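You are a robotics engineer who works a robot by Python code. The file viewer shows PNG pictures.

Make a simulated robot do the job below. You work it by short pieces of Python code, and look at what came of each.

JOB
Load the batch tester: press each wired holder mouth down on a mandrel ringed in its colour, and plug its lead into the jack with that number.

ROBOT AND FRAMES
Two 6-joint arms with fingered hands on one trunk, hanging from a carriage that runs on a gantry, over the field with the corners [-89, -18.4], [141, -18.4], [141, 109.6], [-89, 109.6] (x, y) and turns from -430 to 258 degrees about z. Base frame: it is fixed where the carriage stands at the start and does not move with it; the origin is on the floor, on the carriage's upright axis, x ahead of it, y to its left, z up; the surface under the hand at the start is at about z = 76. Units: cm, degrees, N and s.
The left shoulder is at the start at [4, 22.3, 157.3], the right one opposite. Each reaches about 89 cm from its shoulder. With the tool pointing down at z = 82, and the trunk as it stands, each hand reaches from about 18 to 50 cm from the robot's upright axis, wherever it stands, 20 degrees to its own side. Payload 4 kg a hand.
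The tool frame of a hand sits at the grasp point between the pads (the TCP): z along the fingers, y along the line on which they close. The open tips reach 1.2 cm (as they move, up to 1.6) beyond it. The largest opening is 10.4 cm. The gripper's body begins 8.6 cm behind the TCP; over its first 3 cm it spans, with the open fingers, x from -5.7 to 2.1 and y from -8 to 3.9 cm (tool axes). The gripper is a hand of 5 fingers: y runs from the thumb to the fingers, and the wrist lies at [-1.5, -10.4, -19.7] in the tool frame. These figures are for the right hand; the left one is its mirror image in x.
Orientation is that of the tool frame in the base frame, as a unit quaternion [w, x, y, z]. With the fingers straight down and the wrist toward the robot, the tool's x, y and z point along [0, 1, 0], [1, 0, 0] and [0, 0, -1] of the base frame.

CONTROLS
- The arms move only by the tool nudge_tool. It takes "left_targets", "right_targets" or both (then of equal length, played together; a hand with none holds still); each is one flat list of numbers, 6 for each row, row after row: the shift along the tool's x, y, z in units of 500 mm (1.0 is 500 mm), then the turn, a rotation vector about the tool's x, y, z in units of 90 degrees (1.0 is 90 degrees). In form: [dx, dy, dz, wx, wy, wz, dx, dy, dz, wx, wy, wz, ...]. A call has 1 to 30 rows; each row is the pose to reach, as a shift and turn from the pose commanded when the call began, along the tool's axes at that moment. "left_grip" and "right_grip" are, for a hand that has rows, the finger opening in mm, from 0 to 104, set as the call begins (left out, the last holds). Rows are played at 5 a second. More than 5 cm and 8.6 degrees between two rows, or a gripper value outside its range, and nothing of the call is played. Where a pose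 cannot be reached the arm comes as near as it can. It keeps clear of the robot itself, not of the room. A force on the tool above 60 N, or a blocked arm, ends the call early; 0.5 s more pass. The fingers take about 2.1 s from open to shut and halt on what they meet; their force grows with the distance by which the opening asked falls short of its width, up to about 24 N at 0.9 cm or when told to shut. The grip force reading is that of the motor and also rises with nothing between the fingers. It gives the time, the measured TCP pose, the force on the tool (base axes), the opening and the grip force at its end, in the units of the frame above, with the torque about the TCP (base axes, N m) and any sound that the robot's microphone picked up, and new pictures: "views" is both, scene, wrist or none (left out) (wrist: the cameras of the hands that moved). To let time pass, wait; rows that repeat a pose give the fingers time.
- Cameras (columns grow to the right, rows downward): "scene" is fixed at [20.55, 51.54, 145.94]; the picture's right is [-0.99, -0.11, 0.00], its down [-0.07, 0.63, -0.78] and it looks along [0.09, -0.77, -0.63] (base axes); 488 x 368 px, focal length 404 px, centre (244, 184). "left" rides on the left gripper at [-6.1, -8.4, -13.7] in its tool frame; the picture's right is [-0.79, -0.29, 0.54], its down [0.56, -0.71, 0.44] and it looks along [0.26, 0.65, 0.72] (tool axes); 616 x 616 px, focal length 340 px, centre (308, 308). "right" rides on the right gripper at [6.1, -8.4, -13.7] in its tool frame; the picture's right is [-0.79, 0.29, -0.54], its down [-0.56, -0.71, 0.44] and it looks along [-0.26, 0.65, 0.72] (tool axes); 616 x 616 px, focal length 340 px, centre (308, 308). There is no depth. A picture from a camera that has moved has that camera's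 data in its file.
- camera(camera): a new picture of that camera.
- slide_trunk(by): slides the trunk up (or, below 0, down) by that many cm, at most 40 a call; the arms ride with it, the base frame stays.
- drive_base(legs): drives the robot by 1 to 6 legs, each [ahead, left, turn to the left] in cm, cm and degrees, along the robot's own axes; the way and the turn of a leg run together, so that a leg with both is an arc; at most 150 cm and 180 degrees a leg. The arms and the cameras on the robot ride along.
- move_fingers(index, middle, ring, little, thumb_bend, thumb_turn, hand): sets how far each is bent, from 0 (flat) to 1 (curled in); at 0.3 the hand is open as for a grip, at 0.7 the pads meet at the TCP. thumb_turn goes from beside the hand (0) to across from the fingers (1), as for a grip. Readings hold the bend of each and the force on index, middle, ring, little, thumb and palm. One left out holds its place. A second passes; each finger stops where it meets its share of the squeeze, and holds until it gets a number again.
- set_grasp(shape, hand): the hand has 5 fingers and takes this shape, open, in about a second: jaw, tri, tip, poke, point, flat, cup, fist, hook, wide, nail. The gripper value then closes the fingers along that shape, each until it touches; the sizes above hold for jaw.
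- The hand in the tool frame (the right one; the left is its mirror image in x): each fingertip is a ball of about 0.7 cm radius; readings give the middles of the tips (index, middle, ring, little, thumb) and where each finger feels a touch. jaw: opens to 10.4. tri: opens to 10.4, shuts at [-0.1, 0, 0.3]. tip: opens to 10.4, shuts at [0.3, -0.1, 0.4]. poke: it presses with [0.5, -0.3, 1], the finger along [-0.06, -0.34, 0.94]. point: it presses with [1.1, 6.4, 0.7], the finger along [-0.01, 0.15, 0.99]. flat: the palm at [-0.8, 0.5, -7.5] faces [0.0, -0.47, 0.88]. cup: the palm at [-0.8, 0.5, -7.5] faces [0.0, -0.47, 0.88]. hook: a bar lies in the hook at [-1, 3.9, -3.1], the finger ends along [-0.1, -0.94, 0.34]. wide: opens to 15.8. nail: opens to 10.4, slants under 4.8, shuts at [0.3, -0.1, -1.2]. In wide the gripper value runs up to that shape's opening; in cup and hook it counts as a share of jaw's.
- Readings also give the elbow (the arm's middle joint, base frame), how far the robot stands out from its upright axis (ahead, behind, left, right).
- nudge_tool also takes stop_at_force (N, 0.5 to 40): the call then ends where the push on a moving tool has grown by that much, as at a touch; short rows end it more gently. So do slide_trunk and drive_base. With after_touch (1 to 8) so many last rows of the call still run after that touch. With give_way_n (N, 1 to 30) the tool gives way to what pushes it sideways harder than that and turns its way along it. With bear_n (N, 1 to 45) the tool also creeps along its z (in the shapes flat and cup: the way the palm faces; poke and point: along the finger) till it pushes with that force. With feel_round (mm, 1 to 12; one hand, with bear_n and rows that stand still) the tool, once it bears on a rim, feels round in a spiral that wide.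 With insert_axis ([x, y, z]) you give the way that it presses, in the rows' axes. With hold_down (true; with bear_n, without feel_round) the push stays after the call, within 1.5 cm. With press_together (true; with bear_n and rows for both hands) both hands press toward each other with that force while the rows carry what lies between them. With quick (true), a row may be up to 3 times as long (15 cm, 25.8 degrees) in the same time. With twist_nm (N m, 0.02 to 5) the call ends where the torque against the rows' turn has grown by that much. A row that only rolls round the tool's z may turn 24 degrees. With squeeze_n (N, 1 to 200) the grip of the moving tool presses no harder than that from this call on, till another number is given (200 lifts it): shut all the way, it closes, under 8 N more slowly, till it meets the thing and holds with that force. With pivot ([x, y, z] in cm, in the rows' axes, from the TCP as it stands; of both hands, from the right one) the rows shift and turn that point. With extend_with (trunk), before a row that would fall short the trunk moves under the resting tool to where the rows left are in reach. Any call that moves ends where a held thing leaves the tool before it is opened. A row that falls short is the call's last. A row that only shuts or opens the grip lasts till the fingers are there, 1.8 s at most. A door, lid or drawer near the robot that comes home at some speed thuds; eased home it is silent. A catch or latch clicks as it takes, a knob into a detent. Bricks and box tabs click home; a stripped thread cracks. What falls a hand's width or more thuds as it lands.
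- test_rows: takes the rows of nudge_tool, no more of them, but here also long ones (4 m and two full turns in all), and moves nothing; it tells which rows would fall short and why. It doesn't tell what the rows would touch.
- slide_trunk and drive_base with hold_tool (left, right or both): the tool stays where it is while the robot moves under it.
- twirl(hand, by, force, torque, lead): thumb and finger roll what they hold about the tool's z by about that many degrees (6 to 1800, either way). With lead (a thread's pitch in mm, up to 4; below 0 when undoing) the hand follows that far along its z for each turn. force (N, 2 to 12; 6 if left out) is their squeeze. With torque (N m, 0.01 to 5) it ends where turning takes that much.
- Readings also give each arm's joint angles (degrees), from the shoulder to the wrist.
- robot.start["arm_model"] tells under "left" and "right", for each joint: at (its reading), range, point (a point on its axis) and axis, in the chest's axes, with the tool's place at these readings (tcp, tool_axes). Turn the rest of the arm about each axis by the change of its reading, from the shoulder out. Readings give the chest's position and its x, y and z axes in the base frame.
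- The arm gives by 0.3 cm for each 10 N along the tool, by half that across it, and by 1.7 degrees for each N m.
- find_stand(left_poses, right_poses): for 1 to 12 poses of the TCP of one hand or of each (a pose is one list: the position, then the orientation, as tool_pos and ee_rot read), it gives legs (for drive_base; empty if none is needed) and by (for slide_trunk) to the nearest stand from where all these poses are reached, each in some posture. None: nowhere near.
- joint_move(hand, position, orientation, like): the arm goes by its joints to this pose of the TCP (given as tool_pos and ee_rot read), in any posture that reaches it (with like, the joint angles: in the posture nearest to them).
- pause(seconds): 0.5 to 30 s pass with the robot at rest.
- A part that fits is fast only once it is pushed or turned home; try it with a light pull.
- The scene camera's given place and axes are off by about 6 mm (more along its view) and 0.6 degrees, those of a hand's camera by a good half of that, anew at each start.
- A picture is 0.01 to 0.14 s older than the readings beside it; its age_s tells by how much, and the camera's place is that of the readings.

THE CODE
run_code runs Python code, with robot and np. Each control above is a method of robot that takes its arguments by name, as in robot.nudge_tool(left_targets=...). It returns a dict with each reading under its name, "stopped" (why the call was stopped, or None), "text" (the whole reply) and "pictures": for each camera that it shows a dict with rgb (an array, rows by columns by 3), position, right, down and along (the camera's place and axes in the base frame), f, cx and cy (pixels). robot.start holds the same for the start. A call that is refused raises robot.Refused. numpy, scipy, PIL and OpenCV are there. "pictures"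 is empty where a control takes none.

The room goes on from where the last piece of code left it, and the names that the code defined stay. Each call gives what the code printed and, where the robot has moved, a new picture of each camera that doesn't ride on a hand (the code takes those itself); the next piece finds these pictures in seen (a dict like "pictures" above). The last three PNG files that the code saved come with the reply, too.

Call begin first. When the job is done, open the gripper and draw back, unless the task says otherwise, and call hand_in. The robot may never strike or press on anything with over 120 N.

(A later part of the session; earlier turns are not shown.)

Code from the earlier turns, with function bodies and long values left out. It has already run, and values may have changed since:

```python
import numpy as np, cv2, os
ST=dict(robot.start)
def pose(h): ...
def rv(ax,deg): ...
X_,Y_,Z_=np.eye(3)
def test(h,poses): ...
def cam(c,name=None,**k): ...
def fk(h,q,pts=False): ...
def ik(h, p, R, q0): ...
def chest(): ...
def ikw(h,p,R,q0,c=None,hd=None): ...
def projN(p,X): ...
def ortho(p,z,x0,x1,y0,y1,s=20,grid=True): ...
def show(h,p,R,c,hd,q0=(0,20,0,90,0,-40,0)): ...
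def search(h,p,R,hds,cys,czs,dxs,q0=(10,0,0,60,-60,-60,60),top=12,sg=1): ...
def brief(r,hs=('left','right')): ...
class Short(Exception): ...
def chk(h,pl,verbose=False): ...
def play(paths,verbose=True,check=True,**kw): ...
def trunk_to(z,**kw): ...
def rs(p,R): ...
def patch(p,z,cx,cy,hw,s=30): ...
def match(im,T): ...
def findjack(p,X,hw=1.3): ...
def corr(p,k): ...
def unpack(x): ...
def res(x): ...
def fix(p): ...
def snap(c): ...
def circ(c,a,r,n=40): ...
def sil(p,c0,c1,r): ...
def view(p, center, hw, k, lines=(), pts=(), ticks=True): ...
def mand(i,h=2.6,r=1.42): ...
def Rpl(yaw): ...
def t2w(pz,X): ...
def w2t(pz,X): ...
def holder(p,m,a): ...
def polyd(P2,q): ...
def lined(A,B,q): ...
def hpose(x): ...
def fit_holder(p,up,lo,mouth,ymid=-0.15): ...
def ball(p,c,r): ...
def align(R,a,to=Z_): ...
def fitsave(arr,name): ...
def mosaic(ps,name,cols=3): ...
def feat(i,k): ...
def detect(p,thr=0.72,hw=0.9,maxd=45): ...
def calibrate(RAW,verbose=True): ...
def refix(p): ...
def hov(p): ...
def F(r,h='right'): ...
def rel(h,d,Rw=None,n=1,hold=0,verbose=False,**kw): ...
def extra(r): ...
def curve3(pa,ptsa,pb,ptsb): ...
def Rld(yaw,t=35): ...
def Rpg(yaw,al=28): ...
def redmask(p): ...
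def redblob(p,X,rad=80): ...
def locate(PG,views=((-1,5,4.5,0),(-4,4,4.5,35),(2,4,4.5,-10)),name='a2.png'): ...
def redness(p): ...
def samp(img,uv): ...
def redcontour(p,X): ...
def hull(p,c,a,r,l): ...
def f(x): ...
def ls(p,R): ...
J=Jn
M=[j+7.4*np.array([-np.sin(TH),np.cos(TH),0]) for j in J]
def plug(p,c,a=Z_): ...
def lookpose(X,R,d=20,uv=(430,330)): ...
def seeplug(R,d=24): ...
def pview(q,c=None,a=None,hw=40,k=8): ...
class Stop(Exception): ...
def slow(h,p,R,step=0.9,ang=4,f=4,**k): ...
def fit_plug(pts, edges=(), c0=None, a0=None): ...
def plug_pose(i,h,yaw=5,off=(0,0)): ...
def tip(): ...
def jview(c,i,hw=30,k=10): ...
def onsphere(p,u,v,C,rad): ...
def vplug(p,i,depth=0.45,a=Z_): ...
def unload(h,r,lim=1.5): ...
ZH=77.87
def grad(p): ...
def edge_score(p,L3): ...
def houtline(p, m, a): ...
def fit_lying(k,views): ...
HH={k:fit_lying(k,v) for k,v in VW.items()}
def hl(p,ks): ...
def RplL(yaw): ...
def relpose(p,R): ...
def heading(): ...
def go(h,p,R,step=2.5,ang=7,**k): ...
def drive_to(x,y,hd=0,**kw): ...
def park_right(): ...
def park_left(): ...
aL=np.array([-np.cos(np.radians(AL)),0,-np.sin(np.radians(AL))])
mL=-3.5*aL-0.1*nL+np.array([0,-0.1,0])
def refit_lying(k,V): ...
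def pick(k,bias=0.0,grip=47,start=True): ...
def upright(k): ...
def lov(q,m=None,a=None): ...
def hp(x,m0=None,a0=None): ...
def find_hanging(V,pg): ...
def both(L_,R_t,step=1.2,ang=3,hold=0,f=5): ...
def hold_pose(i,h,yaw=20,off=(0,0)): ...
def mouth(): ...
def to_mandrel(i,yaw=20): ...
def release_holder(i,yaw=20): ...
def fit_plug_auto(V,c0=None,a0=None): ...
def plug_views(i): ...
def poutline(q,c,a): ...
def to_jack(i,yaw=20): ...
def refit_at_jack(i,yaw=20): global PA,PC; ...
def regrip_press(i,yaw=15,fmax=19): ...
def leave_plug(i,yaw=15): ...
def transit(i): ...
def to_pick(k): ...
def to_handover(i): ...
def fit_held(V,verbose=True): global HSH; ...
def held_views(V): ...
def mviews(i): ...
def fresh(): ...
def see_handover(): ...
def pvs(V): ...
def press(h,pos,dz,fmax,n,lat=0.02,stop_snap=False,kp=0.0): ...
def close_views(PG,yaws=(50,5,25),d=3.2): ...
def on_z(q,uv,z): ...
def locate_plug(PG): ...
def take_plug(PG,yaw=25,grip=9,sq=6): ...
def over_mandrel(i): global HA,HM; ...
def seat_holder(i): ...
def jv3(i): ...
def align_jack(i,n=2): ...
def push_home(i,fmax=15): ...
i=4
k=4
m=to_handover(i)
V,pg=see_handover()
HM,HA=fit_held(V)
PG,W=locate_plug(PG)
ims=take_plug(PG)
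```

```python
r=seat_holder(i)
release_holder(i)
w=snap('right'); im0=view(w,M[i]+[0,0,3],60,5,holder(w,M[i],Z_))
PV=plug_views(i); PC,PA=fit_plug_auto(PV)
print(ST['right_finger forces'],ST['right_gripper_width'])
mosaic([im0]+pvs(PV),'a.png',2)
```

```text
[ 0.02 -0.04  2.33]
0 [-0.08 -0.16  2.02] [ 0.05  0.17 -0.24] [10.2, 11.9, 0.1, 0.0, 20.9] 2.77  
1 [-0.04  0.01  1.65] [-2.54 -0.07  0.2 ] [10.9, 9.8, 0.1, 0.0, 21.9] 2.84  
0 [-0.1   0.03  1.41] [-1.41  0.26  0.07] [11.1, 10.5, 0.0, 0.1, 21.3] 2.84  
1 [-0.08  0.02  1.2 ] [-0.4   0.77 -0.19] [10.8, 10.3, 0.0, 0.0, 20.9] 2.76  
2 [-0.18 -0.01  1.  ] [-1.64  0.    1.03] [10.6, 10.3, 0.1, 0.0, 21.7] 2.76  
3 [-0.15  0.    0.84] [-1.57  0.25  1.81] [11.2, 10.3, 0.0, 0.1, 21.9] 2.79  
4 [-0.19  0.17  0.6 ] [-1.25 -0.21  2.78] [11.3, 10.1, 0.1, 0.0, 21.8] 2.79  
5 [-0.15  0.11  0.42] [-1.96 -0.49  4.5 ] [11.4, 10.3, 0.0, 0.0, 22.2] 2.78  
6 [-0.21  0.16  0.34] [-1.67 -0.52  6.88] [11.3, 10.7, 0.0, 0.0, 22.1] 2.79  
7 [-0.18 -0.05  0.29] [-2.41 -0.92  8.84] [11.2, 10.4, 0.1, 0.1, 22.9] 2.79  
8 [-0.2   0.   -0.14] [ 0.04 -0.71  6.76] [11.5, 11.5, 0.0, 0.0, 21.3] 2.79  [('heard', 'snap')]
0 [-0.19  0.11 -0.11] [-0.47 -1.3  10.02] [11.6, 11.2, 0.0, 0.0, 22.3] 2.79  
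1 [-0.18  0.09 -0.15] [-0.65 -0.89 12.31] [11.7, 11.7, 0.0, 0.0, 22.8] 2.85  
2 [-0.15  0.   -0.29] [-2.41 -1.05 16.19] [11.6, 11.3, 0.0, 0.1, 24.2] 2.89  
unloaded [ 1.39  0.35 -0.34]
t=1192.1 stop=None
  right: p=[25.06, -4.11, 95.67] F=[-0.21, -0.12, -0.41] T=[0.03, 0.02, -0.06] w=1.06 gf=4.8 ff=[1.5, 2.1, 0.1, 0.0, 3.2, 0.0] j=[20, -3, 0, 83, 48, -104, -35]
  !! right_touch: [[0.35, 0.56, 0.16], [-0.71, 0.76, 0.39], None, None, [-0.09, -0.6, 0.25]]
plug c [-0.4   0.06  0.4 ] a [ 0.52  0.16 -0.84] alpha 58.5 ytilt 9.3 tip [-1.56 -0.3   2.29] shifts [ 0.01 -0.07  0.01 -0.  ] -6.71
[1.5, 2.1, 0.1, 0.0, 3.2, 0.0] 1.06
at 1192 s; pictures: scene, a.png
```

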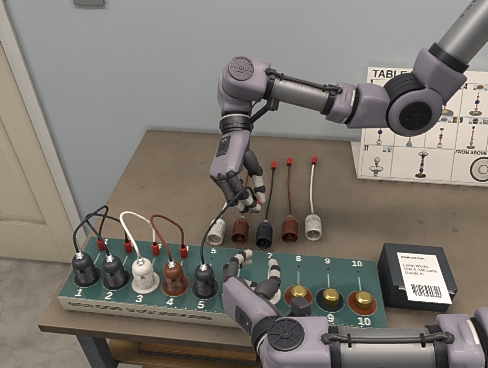

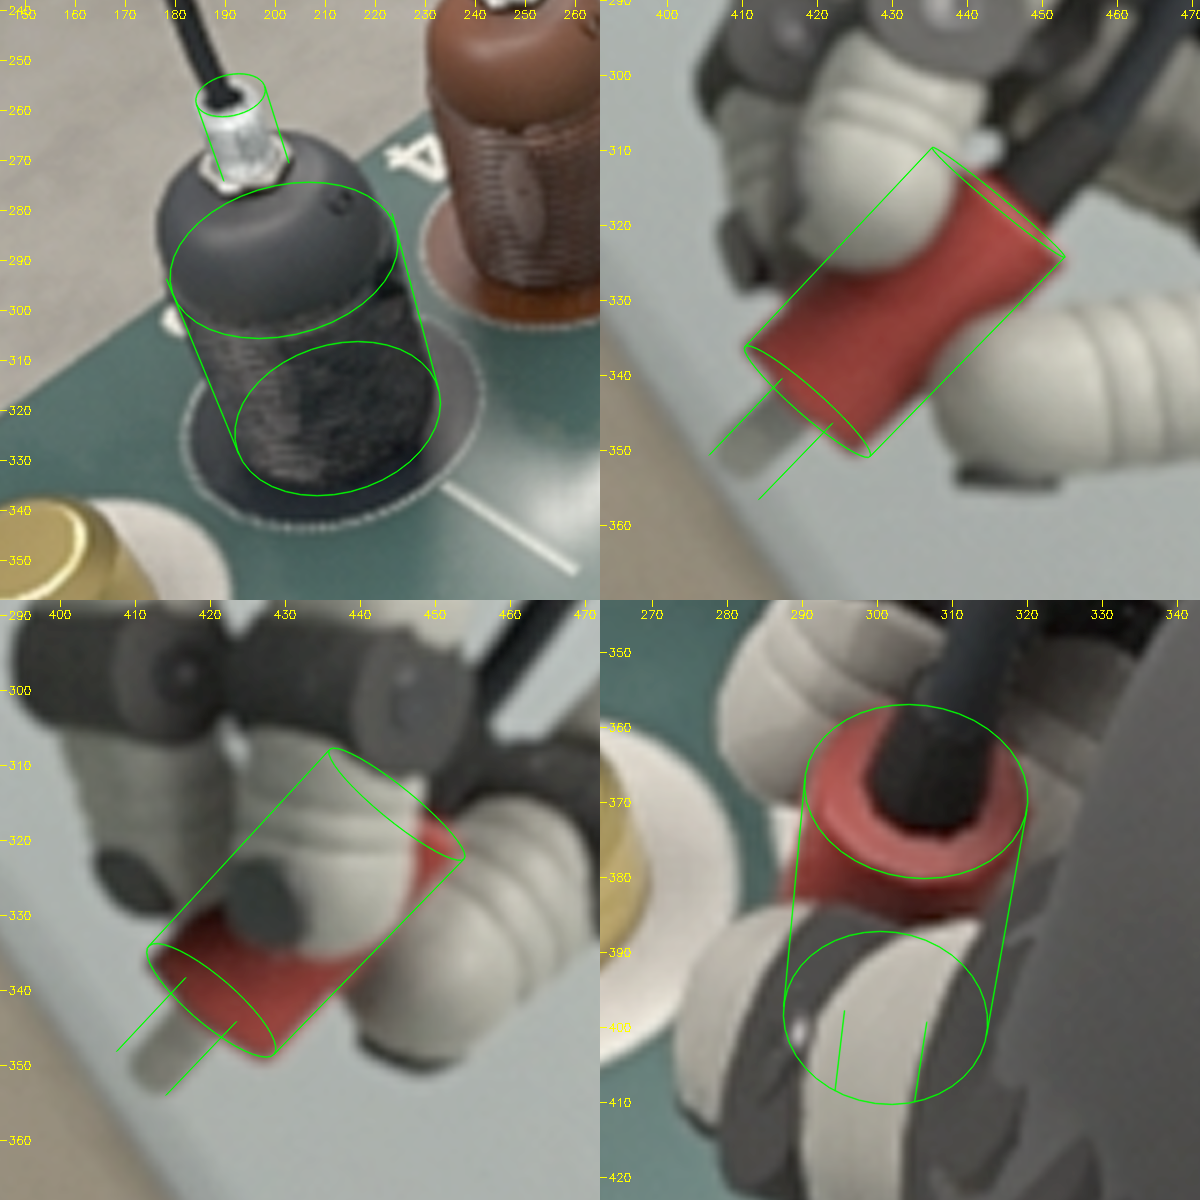

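```python
to_jack(i); ok=align_jack(i,3); print(ok)
mosaic(jv3(i),'a.png',3)
```

```text
t=1212.2 stop=None
  right: p=[33.71, -2.08, 84.57] F=[-0.05, -0.16, -0.41] T=[0.0, -0.05, 0.0] w=1.06 gf=4.7 ff=[1.4, 2.3, 0.0, 0.1, 2.8, 0.0] j=[8, 3, 0, 82, 51, -58, -26]
  !! right_touch: [[0.25, 0.49, 0.35], [-0.65, 0.76, 0.35], None, None, [-0.06, -0.6, 0.24]]
[-0.09 -0.03  0.84] [[0.58, 0.87, 0.39], [-0.97, 1.19, 0.37], [-2.68, -0.43, -6.38], [-4.35, -0.78, -6.88], [-0.05, -1.11, 0.17]]
plug c [-0.35  0.05  0.44] a [ 0.44  0.1  -0.89] alpha 63.7 ytilt 5.6 tip [-1.34 -0.17  2.45] shifts [ 0.01  0.   -0.01  0.01] -4.13
tip [-0.08  0.25  0.82] axis [-0.04 -0.1   0.99]
plug c [-0.4   0.06  0.59] a [ 0.25  0.1  -0.96] alpha 75.5 ytilt 5.9 tip [-0.96 -0.17  2.76] shifts [-0.01  0.04  0.06  0.04] -4.36
tip [-0.08  0.36  0.79] axis [ 0.07 -0.19  0.98]
plug c [-0.52  0.06  0.65] a [ 0.26  0.11 -0.96] alpha 74.9 ytilt 6.5 tip [-1.1 -0.2  2.8] shifts [-0.01  0.07  0.05  0.06] -4.39
tip [ 0.07 -0.02  0.52] axis [0.01 0.01 1.  ]
True
at 1220 s; pictures: scene, a.png
```

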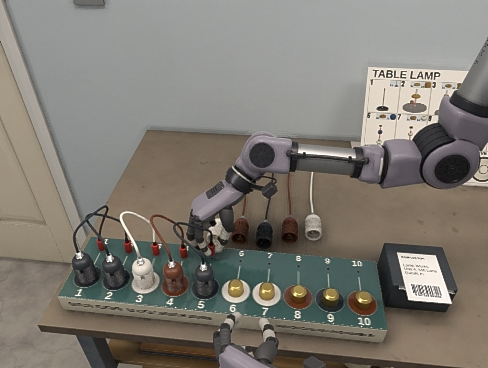

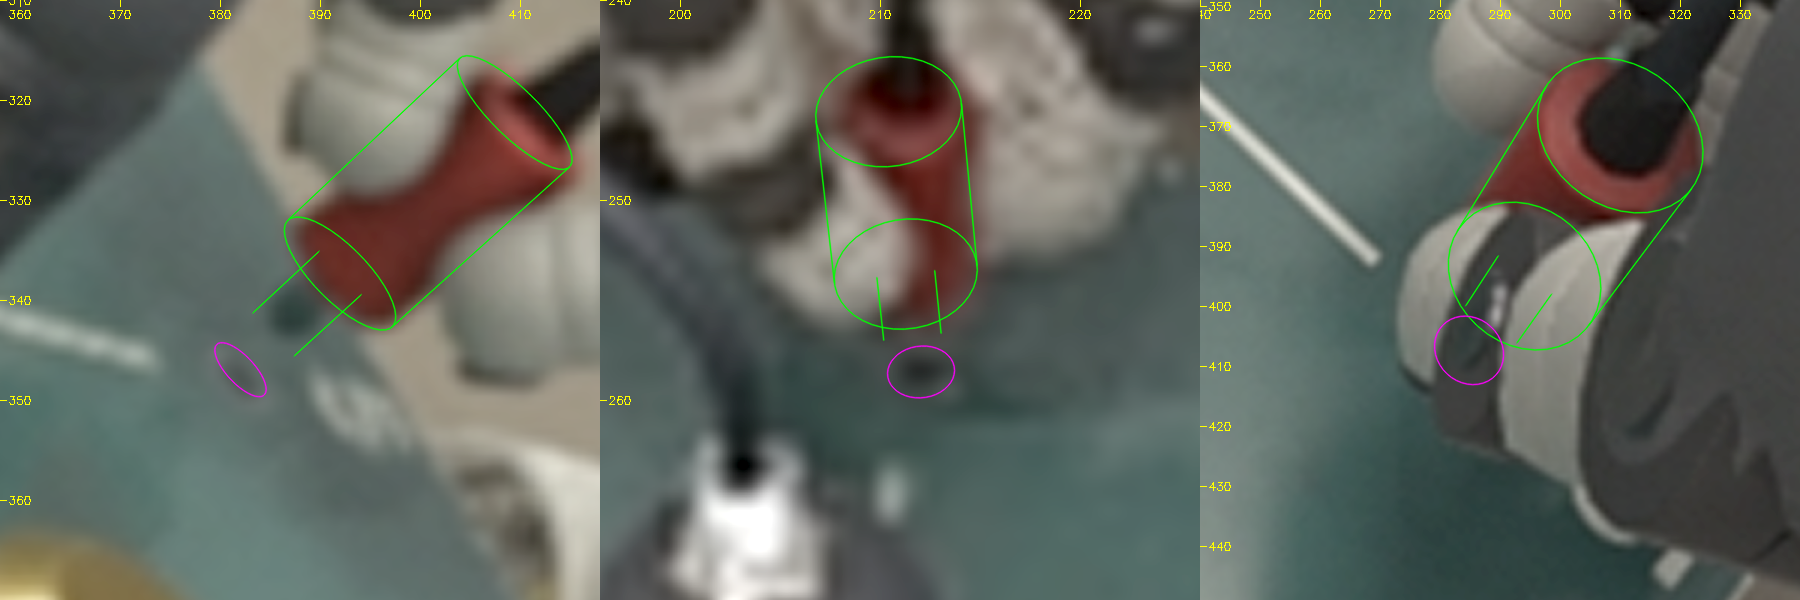

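```python
def insert(i):
    r,hd=press('right',lambda:tip()-J[i],0.17,1.5,9,lat=0,kp=0.6)
    ims=jv3(i)
    if (tip()-J[i])[2]>-0.27: mosaic(ims,'a.png',3); raise Stop('pin stands high')
    return ims
ims=insert(i); mosaic(ims,'a.png',3)
```

```text
0 [0.02 0.17 0.22] [ 0.01 -0.22  0.03] [1.4, 2.3, 0.0, 0.1, 2.9] 1.06  
1 [-0.13 -0.02  0.08] [-0.14 -0.2  -0.28] [1.3, 2.3, 0.0, 0.0, 2.8] 1.06  
2 [ 0.09 -0.   -0.04] [-0.03 -0.51 -0.22] [1.3, 2.3, 0.0, 0.0, 2.9] 1.06  
3 [ 0.08  0.08 -0.24] [-0.23 -0.38  0.15] [1.3, 2.3, 0.1, 0.0, 2.9] 1.07  
4 [-0.02 -0.05 -0.26] [-0.42 -0.73  0.81] [1.3, 2.1, 0.0, 0.0, 3.2] 1.07  
5 [-0.08 -0.08 -0.45] [-0.8  -0.01  2.24] [1.4, 2.2, 0.0, 0.0, 3.5] 1.07
at 1227 s; pictures: scene, a.png
```

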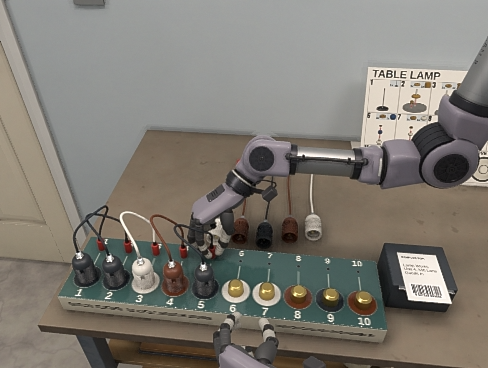

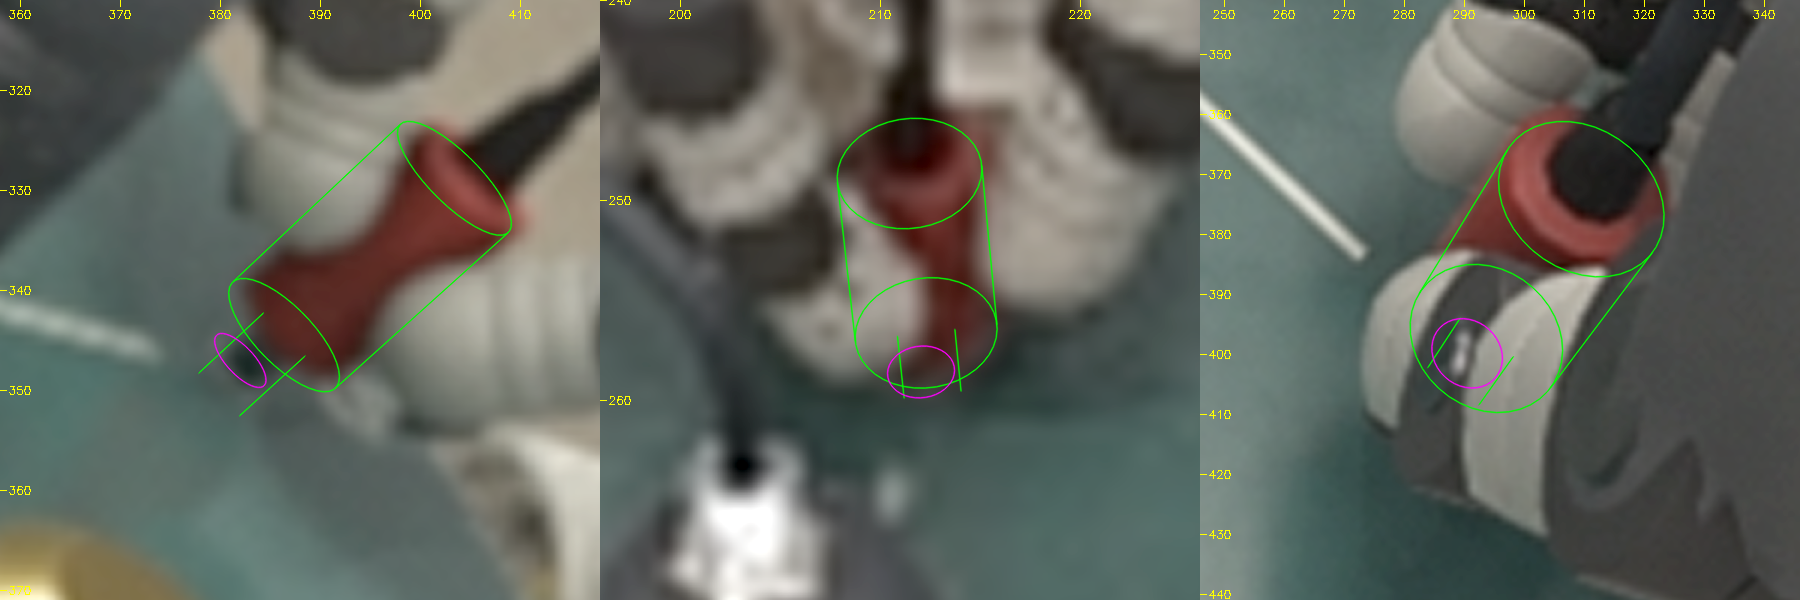

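```python
hd,ims=push_home(i); print(hd)
if hd: ims=ims[:1]+leave_plug(i)
mosaic(ims,'a.png',3)
```

```text
[-0.11 -0.11 -0.49] [-0.41 -0.52  1.73] [4.8, 8.1, 0.1, 0.0, 12.2, 0.0]
0 [-0.02 -0.13 -0.55] [-0.95 -1.    3.87] [5.0, 7.9, 0.0, 0.0, 12.6] 1.05  
1 [-0.12 -0.11 -0.73] [-1.4  -0.86  4.89] [5.2, 8.1, 0.0, 0.0, 12.6] 1.05  
2 [ 0.03 -0.15 -0.81] [-0.58 -0.5   6.57] [5.4, 8.4, 0.0, 0.0, 13.0] 1.05  
3 [ 0.07 -0.28 -0.89] [-0.8  -0.35  9.03] [5.7, 8.0, 0.0, 0.1, 13.4] 1.06  
4 [ 0.07 -0.29 -0.94] [-0.78 -0.15  9.96] [6.0, 8.2, 0.1, 0.0, 13.3] 1.06  
5 [-0.02 -0.16 -1.1 ] [-0.94  0.3   8.07] [6.0, 8.5, 0.1, 0.0, 13.0] 1.06  [('heard', 'snap')]
0 [ 0.02 -0.21 -1.3 ] [-0.36  0.41  8.52] [6.2, 8.4, 0.0, 0.1, 13.1] 1.06  
1 [ 0.05 -0.2  -1.35] [-1.64  1.12 11.25] [6.6, 8.4, 0.1, 0.1, 13.6] 1.08  
2 [ 0.16  0.04 -1.34] [-1.12  1.37 12.96] [7.1, 8.7, 0.0, 0.0, 14.0] 1.09  
unloaded [ 1.09  0.09 -0.06]
['snap']
at 1249 s; pictures: scene, a.png
```

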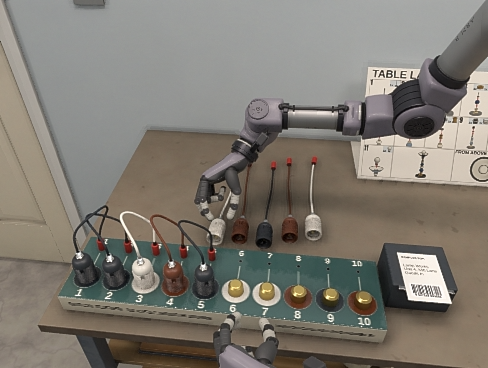

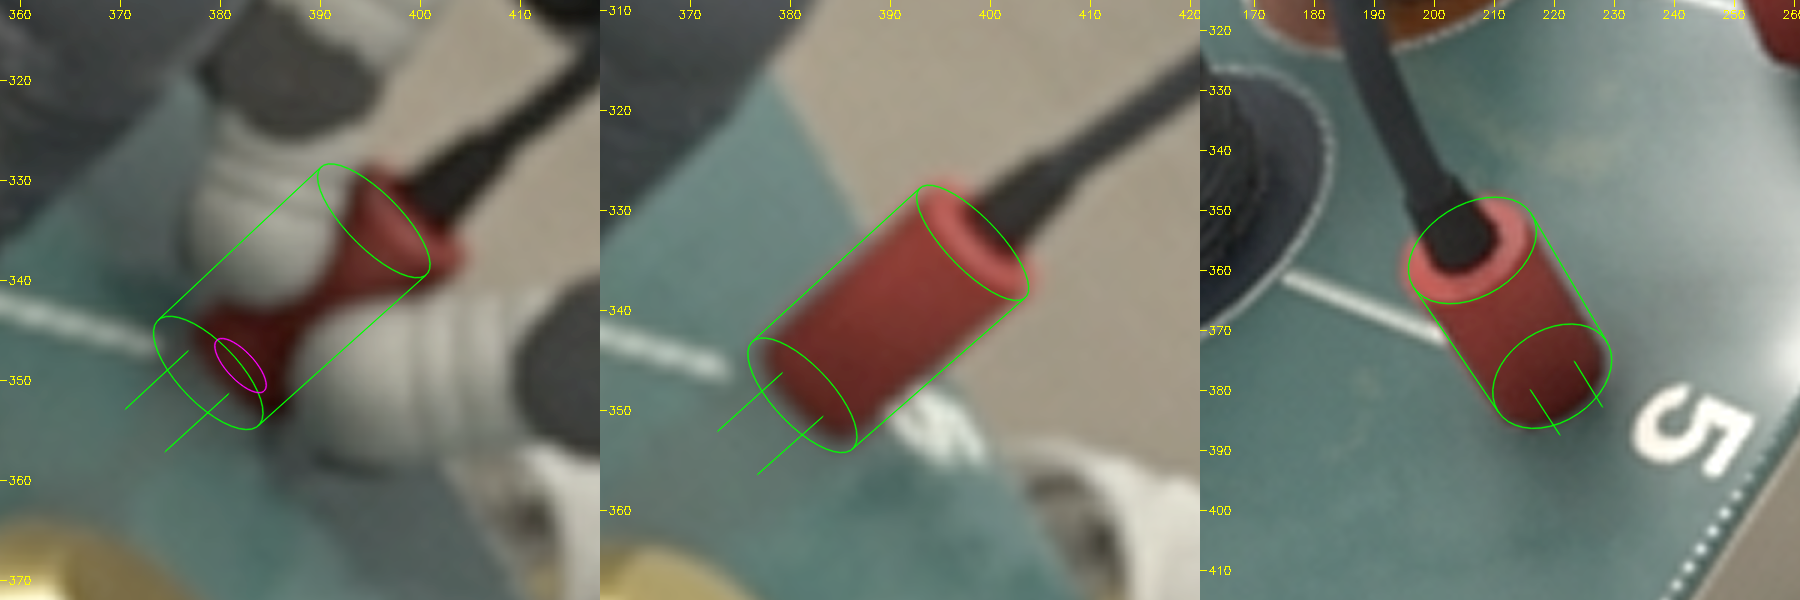

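```python
transit(4); i=5; k=5
V=to_pick(k); refit_lying(k,V); refit_lying(6,V)
mosaic([view(q,(HH[k][0]-2,HH[k][1]-3,ZH),120,3,hl(q,[5,6])) for q in V],'a.png',2)
```

```text
holder 5 [ 34.99 -10.51  -2.63] -> [ 35.06 -10.47  -3.52]
holder 6 [ 29.35 -11.38   0.46] -> [ 29.4  -11.36  -0.38]
at 1270 s; pictures: scene, a.png
```

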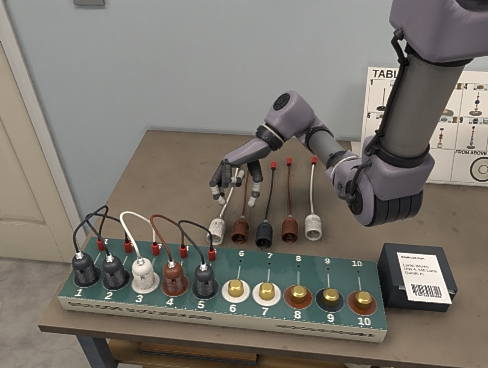

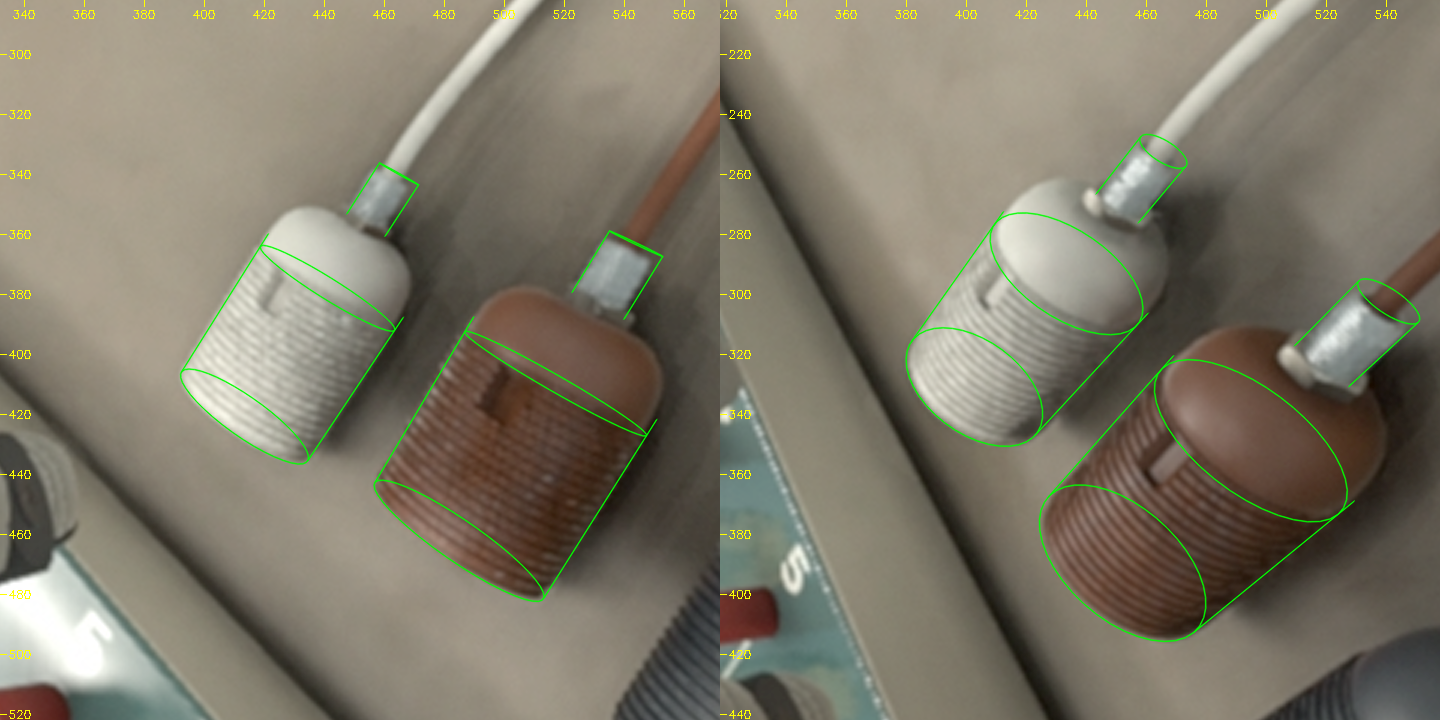

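```python
r=fresh(); print(r['text'][:60]); print(i,k,pose('left')[0],ST['left_gripper_width'],chest()[0],heading())
assert i==5 and k==5 and np.linalg.norm(pose('left')[0]-[30,-13,88])<1 and ST['left_gripper_width']>4
tgt,R=pick(k,bias=0.35,grip=47)
q=snap('left'); mosaic([view(q,t2w(pose('left'),mL+3*aL),150,2.4,lov(q)+hl(q,[6]))],'a.png',1)
```

```text
time_s: 1270.1
left_tool_pos: [29.93, -13.06, 87.93]
left_ee
5 5 [ 29.93 -13.06  87.93] 4.52 [-16.93   5.   141.03] -70.25675855401346
down [ 0.12 -0.06  0.06] [1.56 0.16 4.68] True None
t=1277.2 stop=None
  left: p=[35.4, -14.04, 78.06] F=[-0.07, -0.06, 0.24] T=[0.02, 0.04, 0.01] w=2.87 gf=23.5 ff=[11.3, 11.6, 0.0, 0.0, 22.2, 0.0] j=[12, 3, 0, 49, -47, -82, 69]
  !! left_touch: [[-0.72, 1.78, 0.37], [0.95, 1.72, 0.46], None, None, [-0.08, -1.94, 0.35]]
[[-0.69, 2.17, 0.43], [1.08, 2.11, 0.29], [2.67, -0.56, -6.48], [4.29, -0.8, -6.89], [-0.03, -2.39, 0.29]]
at 1277 s; pictures: scene, a.png
```

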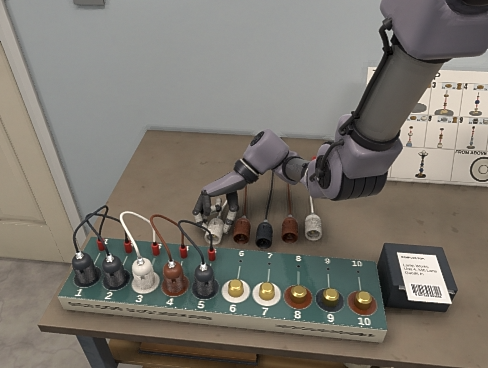

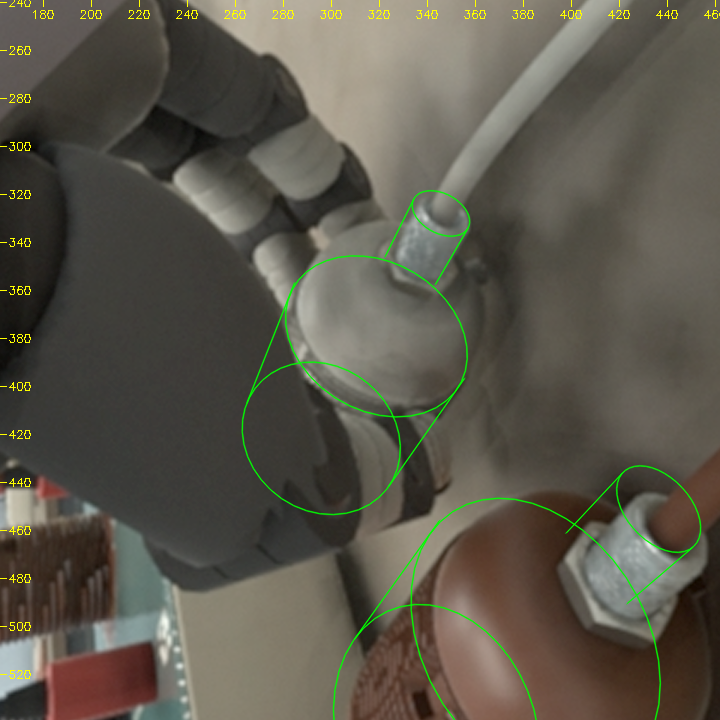

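```python
def stage_handover(i,k):
    global HM,HA,PG,V,W
    assert ST['left_finger forces'][4]>12 and 2.5<ST['left_gripper_width']<3.4
    upright(k)
    m=to_handover(i); print(m)
    V,pg=see_handover(); HM,HA=fit_held(V); PG=find_hanging(V,pg)
    print('plug rel. mouth',PG-m)
    assert np.linalg.norm(PG-m-[0.5,-7.2,-10.6])<3
    PG,W=locate_plug(PG)
    mosaic(held_views(V)+[view(q,PG,48,6,plug(q,PG)) for q in W],'a.png',3)
stage_handover(i,k)
```

```text
t=1283.4 stop=None
  left: p=[34.96, -19.41, 101.06] F=[0.11, -0.46, -0.04] T=[0.03, 0.02, 0.0] w=2.83 gf=23.9 ff=[11.4, 10.5, 0.0, 0.0, 20.5, 0.1] j=[-32, 27, 0, 118, -29, -41, 129]
  !! left_touch: [[-0.65, 1.92, 0.3], [0.87, 1.66, 0.52], None, None, [-0.22, -1.9, 0.39]]
[22.12 -1.24 99.65]
held: y,n,axial,tilt y,tilt n,shift [ 0.18 -0.39 -0.1   0.81  4.23 -0.16  0.11  0.07] -17.62
held: y,n,axial,tilt y,tilt n,shift [ 0.18 -0.39 -0.1   0.81  4.23 -0.16  0.11  0.07] -17.62
held: y,n,axial,tilt y,tilt n,shift [ 0.18 -0.39 -0.1   0.81  4.23 -0.16  0.11  0.07] -17.62
held: y,n,axial,tilt y,tilt n,shift [ 0.14 -0.34 -0.01  0.44  4.15 -0.13  0.08 -0.07] -17.59
plug [21.83 -8.93 89.54] [array([-2.4, -1.9]), array([1.1, 3. ])] [np.int32(392), np.int32(204)]
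plug rel. mouth [ -0.29  -7.69 -10.11]
plug [21.87 -8.85 88.98] [array([-0.1,  0.2]), array([0.5, 1.3]), array([-0.1, -1.5])] [ 0.04  0.07 -0.56] [968, 892, 929]
at 1315 s; pictures: scene, a.png
```

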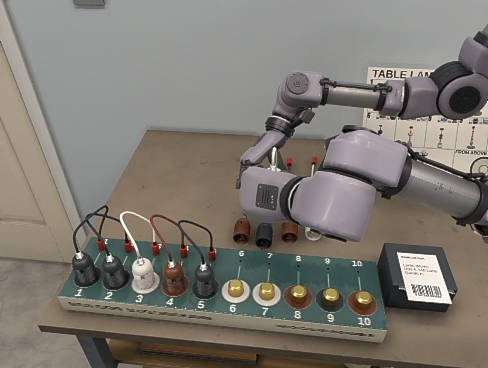

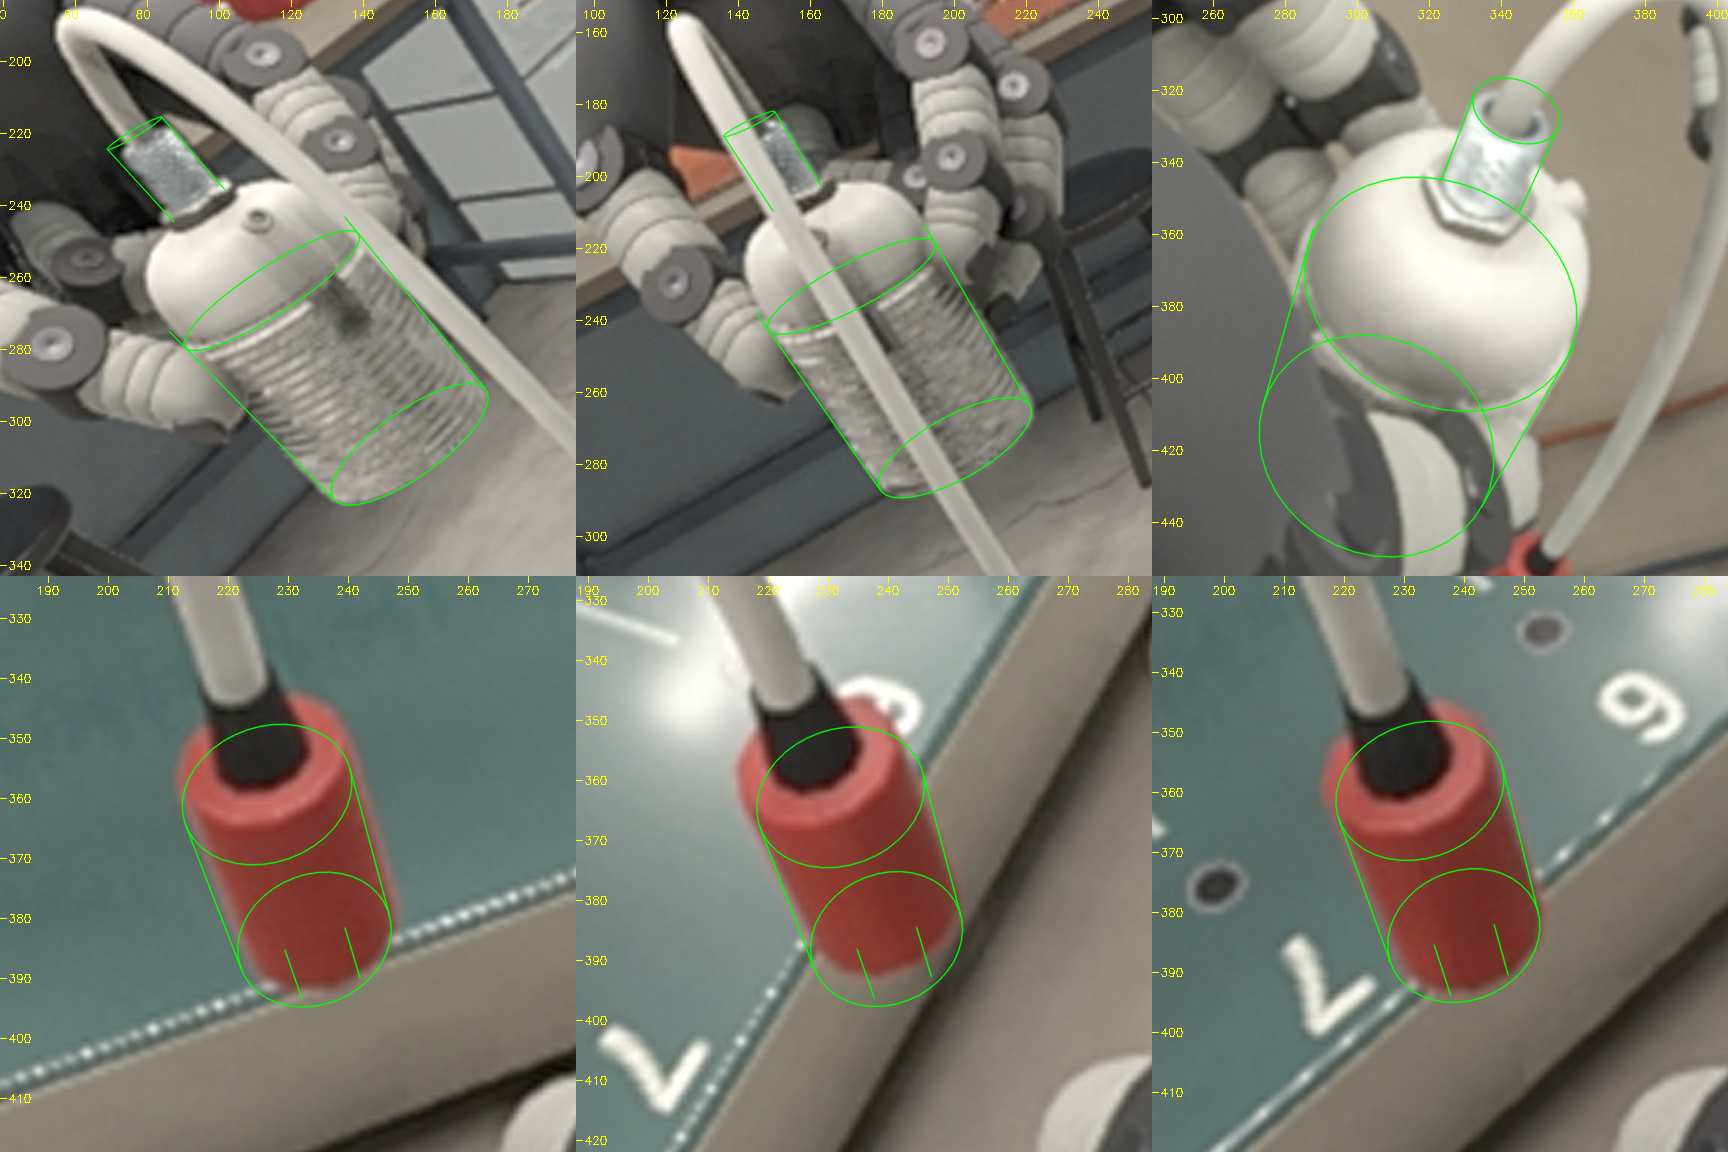

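```python
ims=take_plug(PG); mosaic(ims,'b.png',3)
mosaic(over_mandrel(i),'a.png',3)
```

```text
pre-grip correction [ 0.01 -0.06  0.  ] 969
at grip: blob [300.68 383.12] 926
t=1321.4 stop=None
  right: p=[21.95, -8.97, 89.7] F=[-0.14, -0.03, -0.01] T=[0.02, 0.04, 0.04] w=0.98 gf=1.5 ff=[0.9, 1.0, 0.0, 0.0, 1.8, 0.1] j=[12, -8, 0, 81, 36, -71, -18]
  !! right_touch: [[0.37, 0.63, 0.24], [-0.79, 0.51, 0.47], None, None, [-0.09, -0.85, 0.29]]
t=1322.4 stop=None
  right: p=[21.94, -8.97, 89.7] F=[0.08, -0.06, 0.23] T=[0.03, -0.01, -0.01] w=0.81 gf=4.8 ff=[2.1, 2.7, 0.1, 0.0, 4.5, 0.0] j=[12, -8, 0, 81, 36, -71, -18]
  !! right_touch: [[0.32, 0.64, 0.22], [-0.81, 0.77, 0.48], None, None, [-0.02, -0.71, 0.25]]
t=1335.3 stop=None
  left: p=[27.86, 5.84, 86.96] F=[-0.09, 0.01, -0.51] T=[-0.05, -0.02, 0.0] w=2.73 gf=24.2 ff=[10.8, 10.7, 0.0, 0.0, 20.6, 0.1] j=[4, -10, 0, 88, 22, -41, 22]
  !! left_touch: [[-0.71, 1.85, 0.31], [0.84, 1.65, 0.74], None, None, [-0.13, -1.83, 0.4]]
[0.   0.1  2.38]
held: y,n,axial,tilt y,tilt n,shift [-0.09 -0.26  0.14  2.31  5.52  0.15 -0.04  0.17] -11.95
held: y,n,axial,tilt y,tilt n,shift [-0.08 -0.25  0.14  2.3   5.41  0.15 -0.05  0.15] -11.92
held: y,n,axial,tilt y,tilt n,shift [-0.11 -0.23  0.08  2.4   4.99  0.19 -0.07  0.11] -11.56
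held: y,n,axial,tilt y,tilt n,shift [ 0.06 -0.48  0.16  1.45  8.63 -0.12  0.05  0.06] -10.43
mouth [-0.36  0.02  2.6 ] axis [0.02 0.03 1.  ] plug grip [1.7, 3.0, 0.0, 0.1, 4.4, 0.0]
at 1336 s; pictures: scene, b.png, a.png
```

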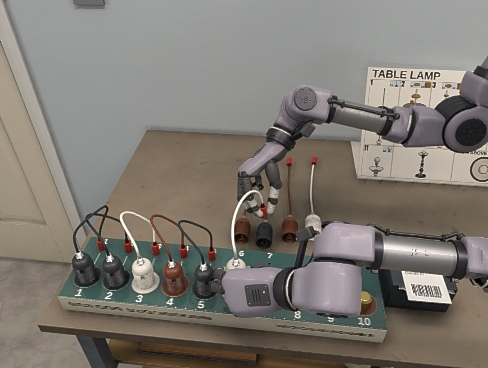

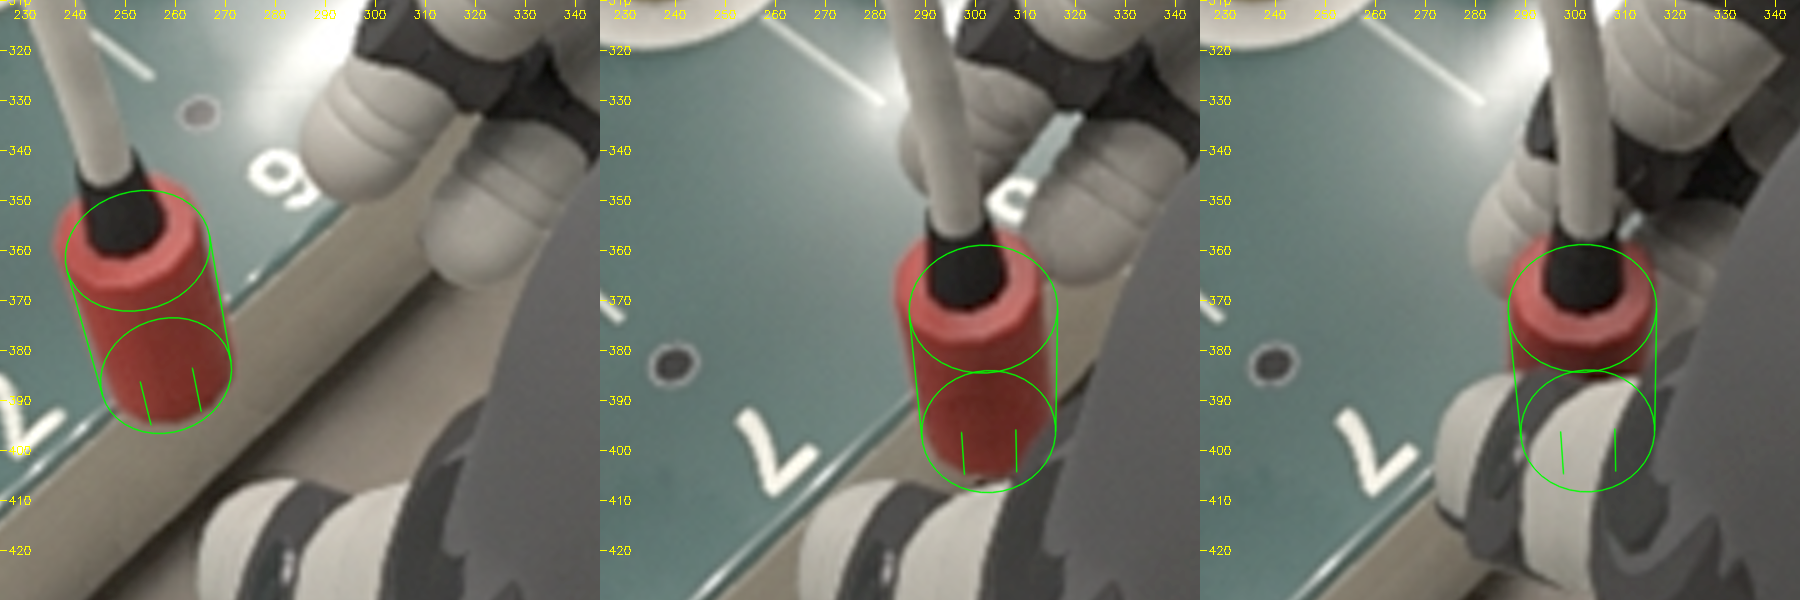

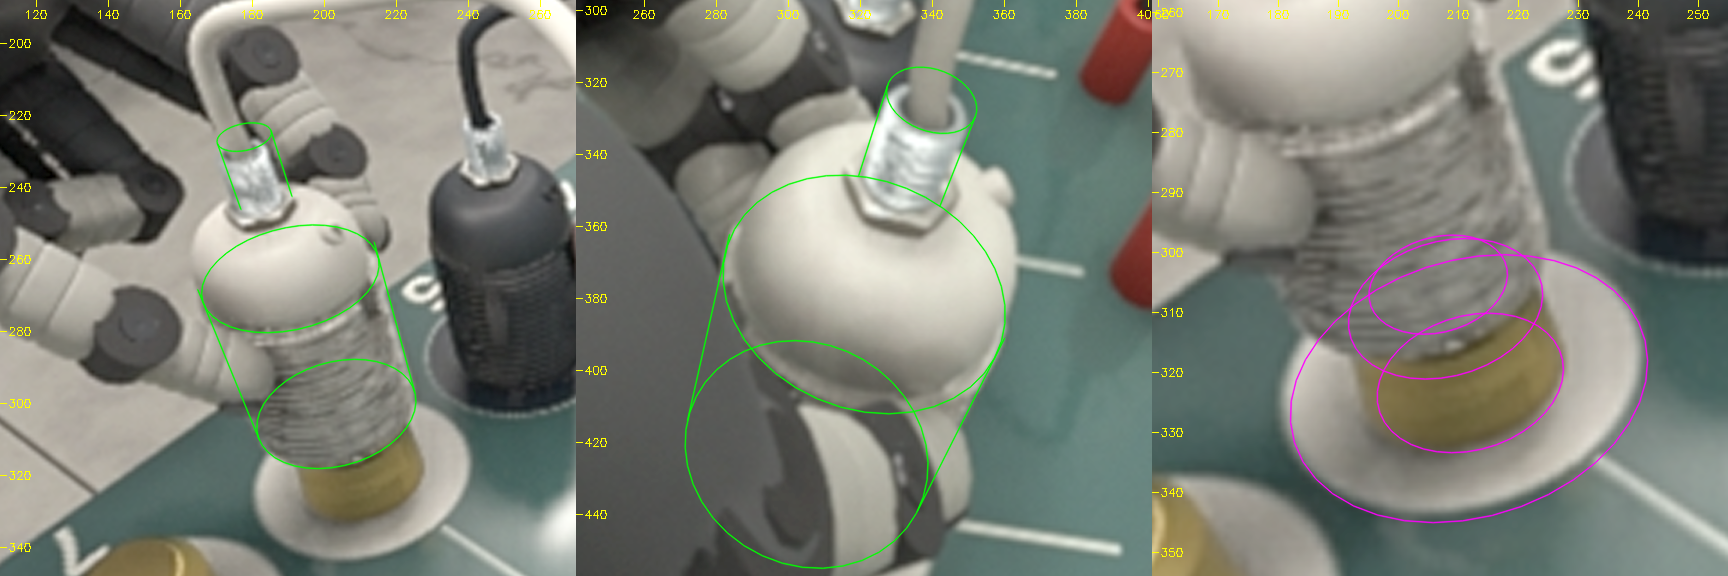

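```python
HM=HM+pose('left')[1].T@np.array([0.17,0,-0.1])
def stage_seat(i):
    global PV,PC,PA
    r=seat_holder(i)
    release_holder(i)
    w=snap('right'); im0=view(w,M[i]+[0,0,3],60,5,holder(w,M[i],Z_))
    PV=plug_views(i); PC,PA=fit_plug_auto(PV)
    print(ST['right_finger forces'],ST['right_gripper_width'])
    mosaic([im0]+pvs(PV),'a.png',2)
stage_seat(i)
```

```text
[-0.08 -0.12  2.48]
0 [-0.04 -0.04  2.16] [ 0.14  0.15 -0.09] [10.8, 10.6, 0.0, 0.1, 20.6] 2.73  
1 [ 0.08 -0.06  1.92] [ 0.14  0.16 -0.38] [10.9, 10.7, 0.0, 0.0, 20.6] 2.73  
2 [-0.13  0.06  1.55] [-0.52 -0.05 -0.07] [10.9, 10.3, 0.0, 0.0, 20.7] 2.73  
3 [-0.04  0.01  1.39] [ 0.13 -0.25  1.62] [10.9, 10.8, 0.1, 0.1, 20.9] 2.77  
4 [0.06 0.1  1.09] [-0.19  0.14  2.09] [11.0, 10.5, 0.0, 0.0, 21.1] 2.77  
0 [-0.08 -0.01  0.84] [-0.38  0.18  1.87] [10.8, 11.0, 0.1, 0.0, 21.8] 2.77  
1 [ 0.06 -0.04  0.62] [-1.09 -0.38  5.49] [10.9, 11.0, 0.0, 0.0, 22.2] 2.77  
2 [-0.04 -0.06  0.65] [-1.4  -0.45  7.59] [11.0, 11.0, 0.0, 0.0, 22.3] 2.77  
3 [ 0.01 -0.16  0.27] [-0.51 -0.68  6.99] [11.1, 11.1, 0.0, 0.1, 22.0] 2.77  
4 [ 0.04 -0.02  0.21] [-1.1  -0.29  7.09] [11.1, 11.2, 0.0, 0.0, 22.3] 2.77  [('heard', 'snap')]
0 [ 0.04 -0.03  0.19] [-1.19 -0.13  8.98] [11.7, 11.3, 0.0, 0.0, 22.4] 2.79  
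1 [ 0.22 -0.09  0.09] [-2.38 -1.18 12.94] [11.5, 10.5, 0.1, 0.1, 24.0] 2.81  
unloaded [1.04 0.38 0.16]
t=1376.5 stop=None
  right: p=[19.04, -4.09, 95.62] F=[0.0, 0.15, -0.21] T=[-0.01, -0.02, -0.01] w=0.83 gf=4.8 ff=[1.8, 3.2, 0.1, 0.0, 4.5, 0.0] j=[21, -4, 0, 82, 47, -104, -35]
  !! right_touch: [[0.36, 0.5, 0.21], [-0.76, 0.53, 0.4], None, None, [-0.13, -0.69, 0.28]]
plug c [-0.39  0.06  0.15] a [ 0.54  0.1  -0.83] alpha 56.8 ytilt 5.8 tip [-1.61 -0.16  2.03] shifts [ 0.03  0.02  0.07 -0.02] -6.68
[1.8, 3.2, 0.1, 0.0, 4.5, 0.0] 0.83
at 1377 s; pictures: scene, a.png
```

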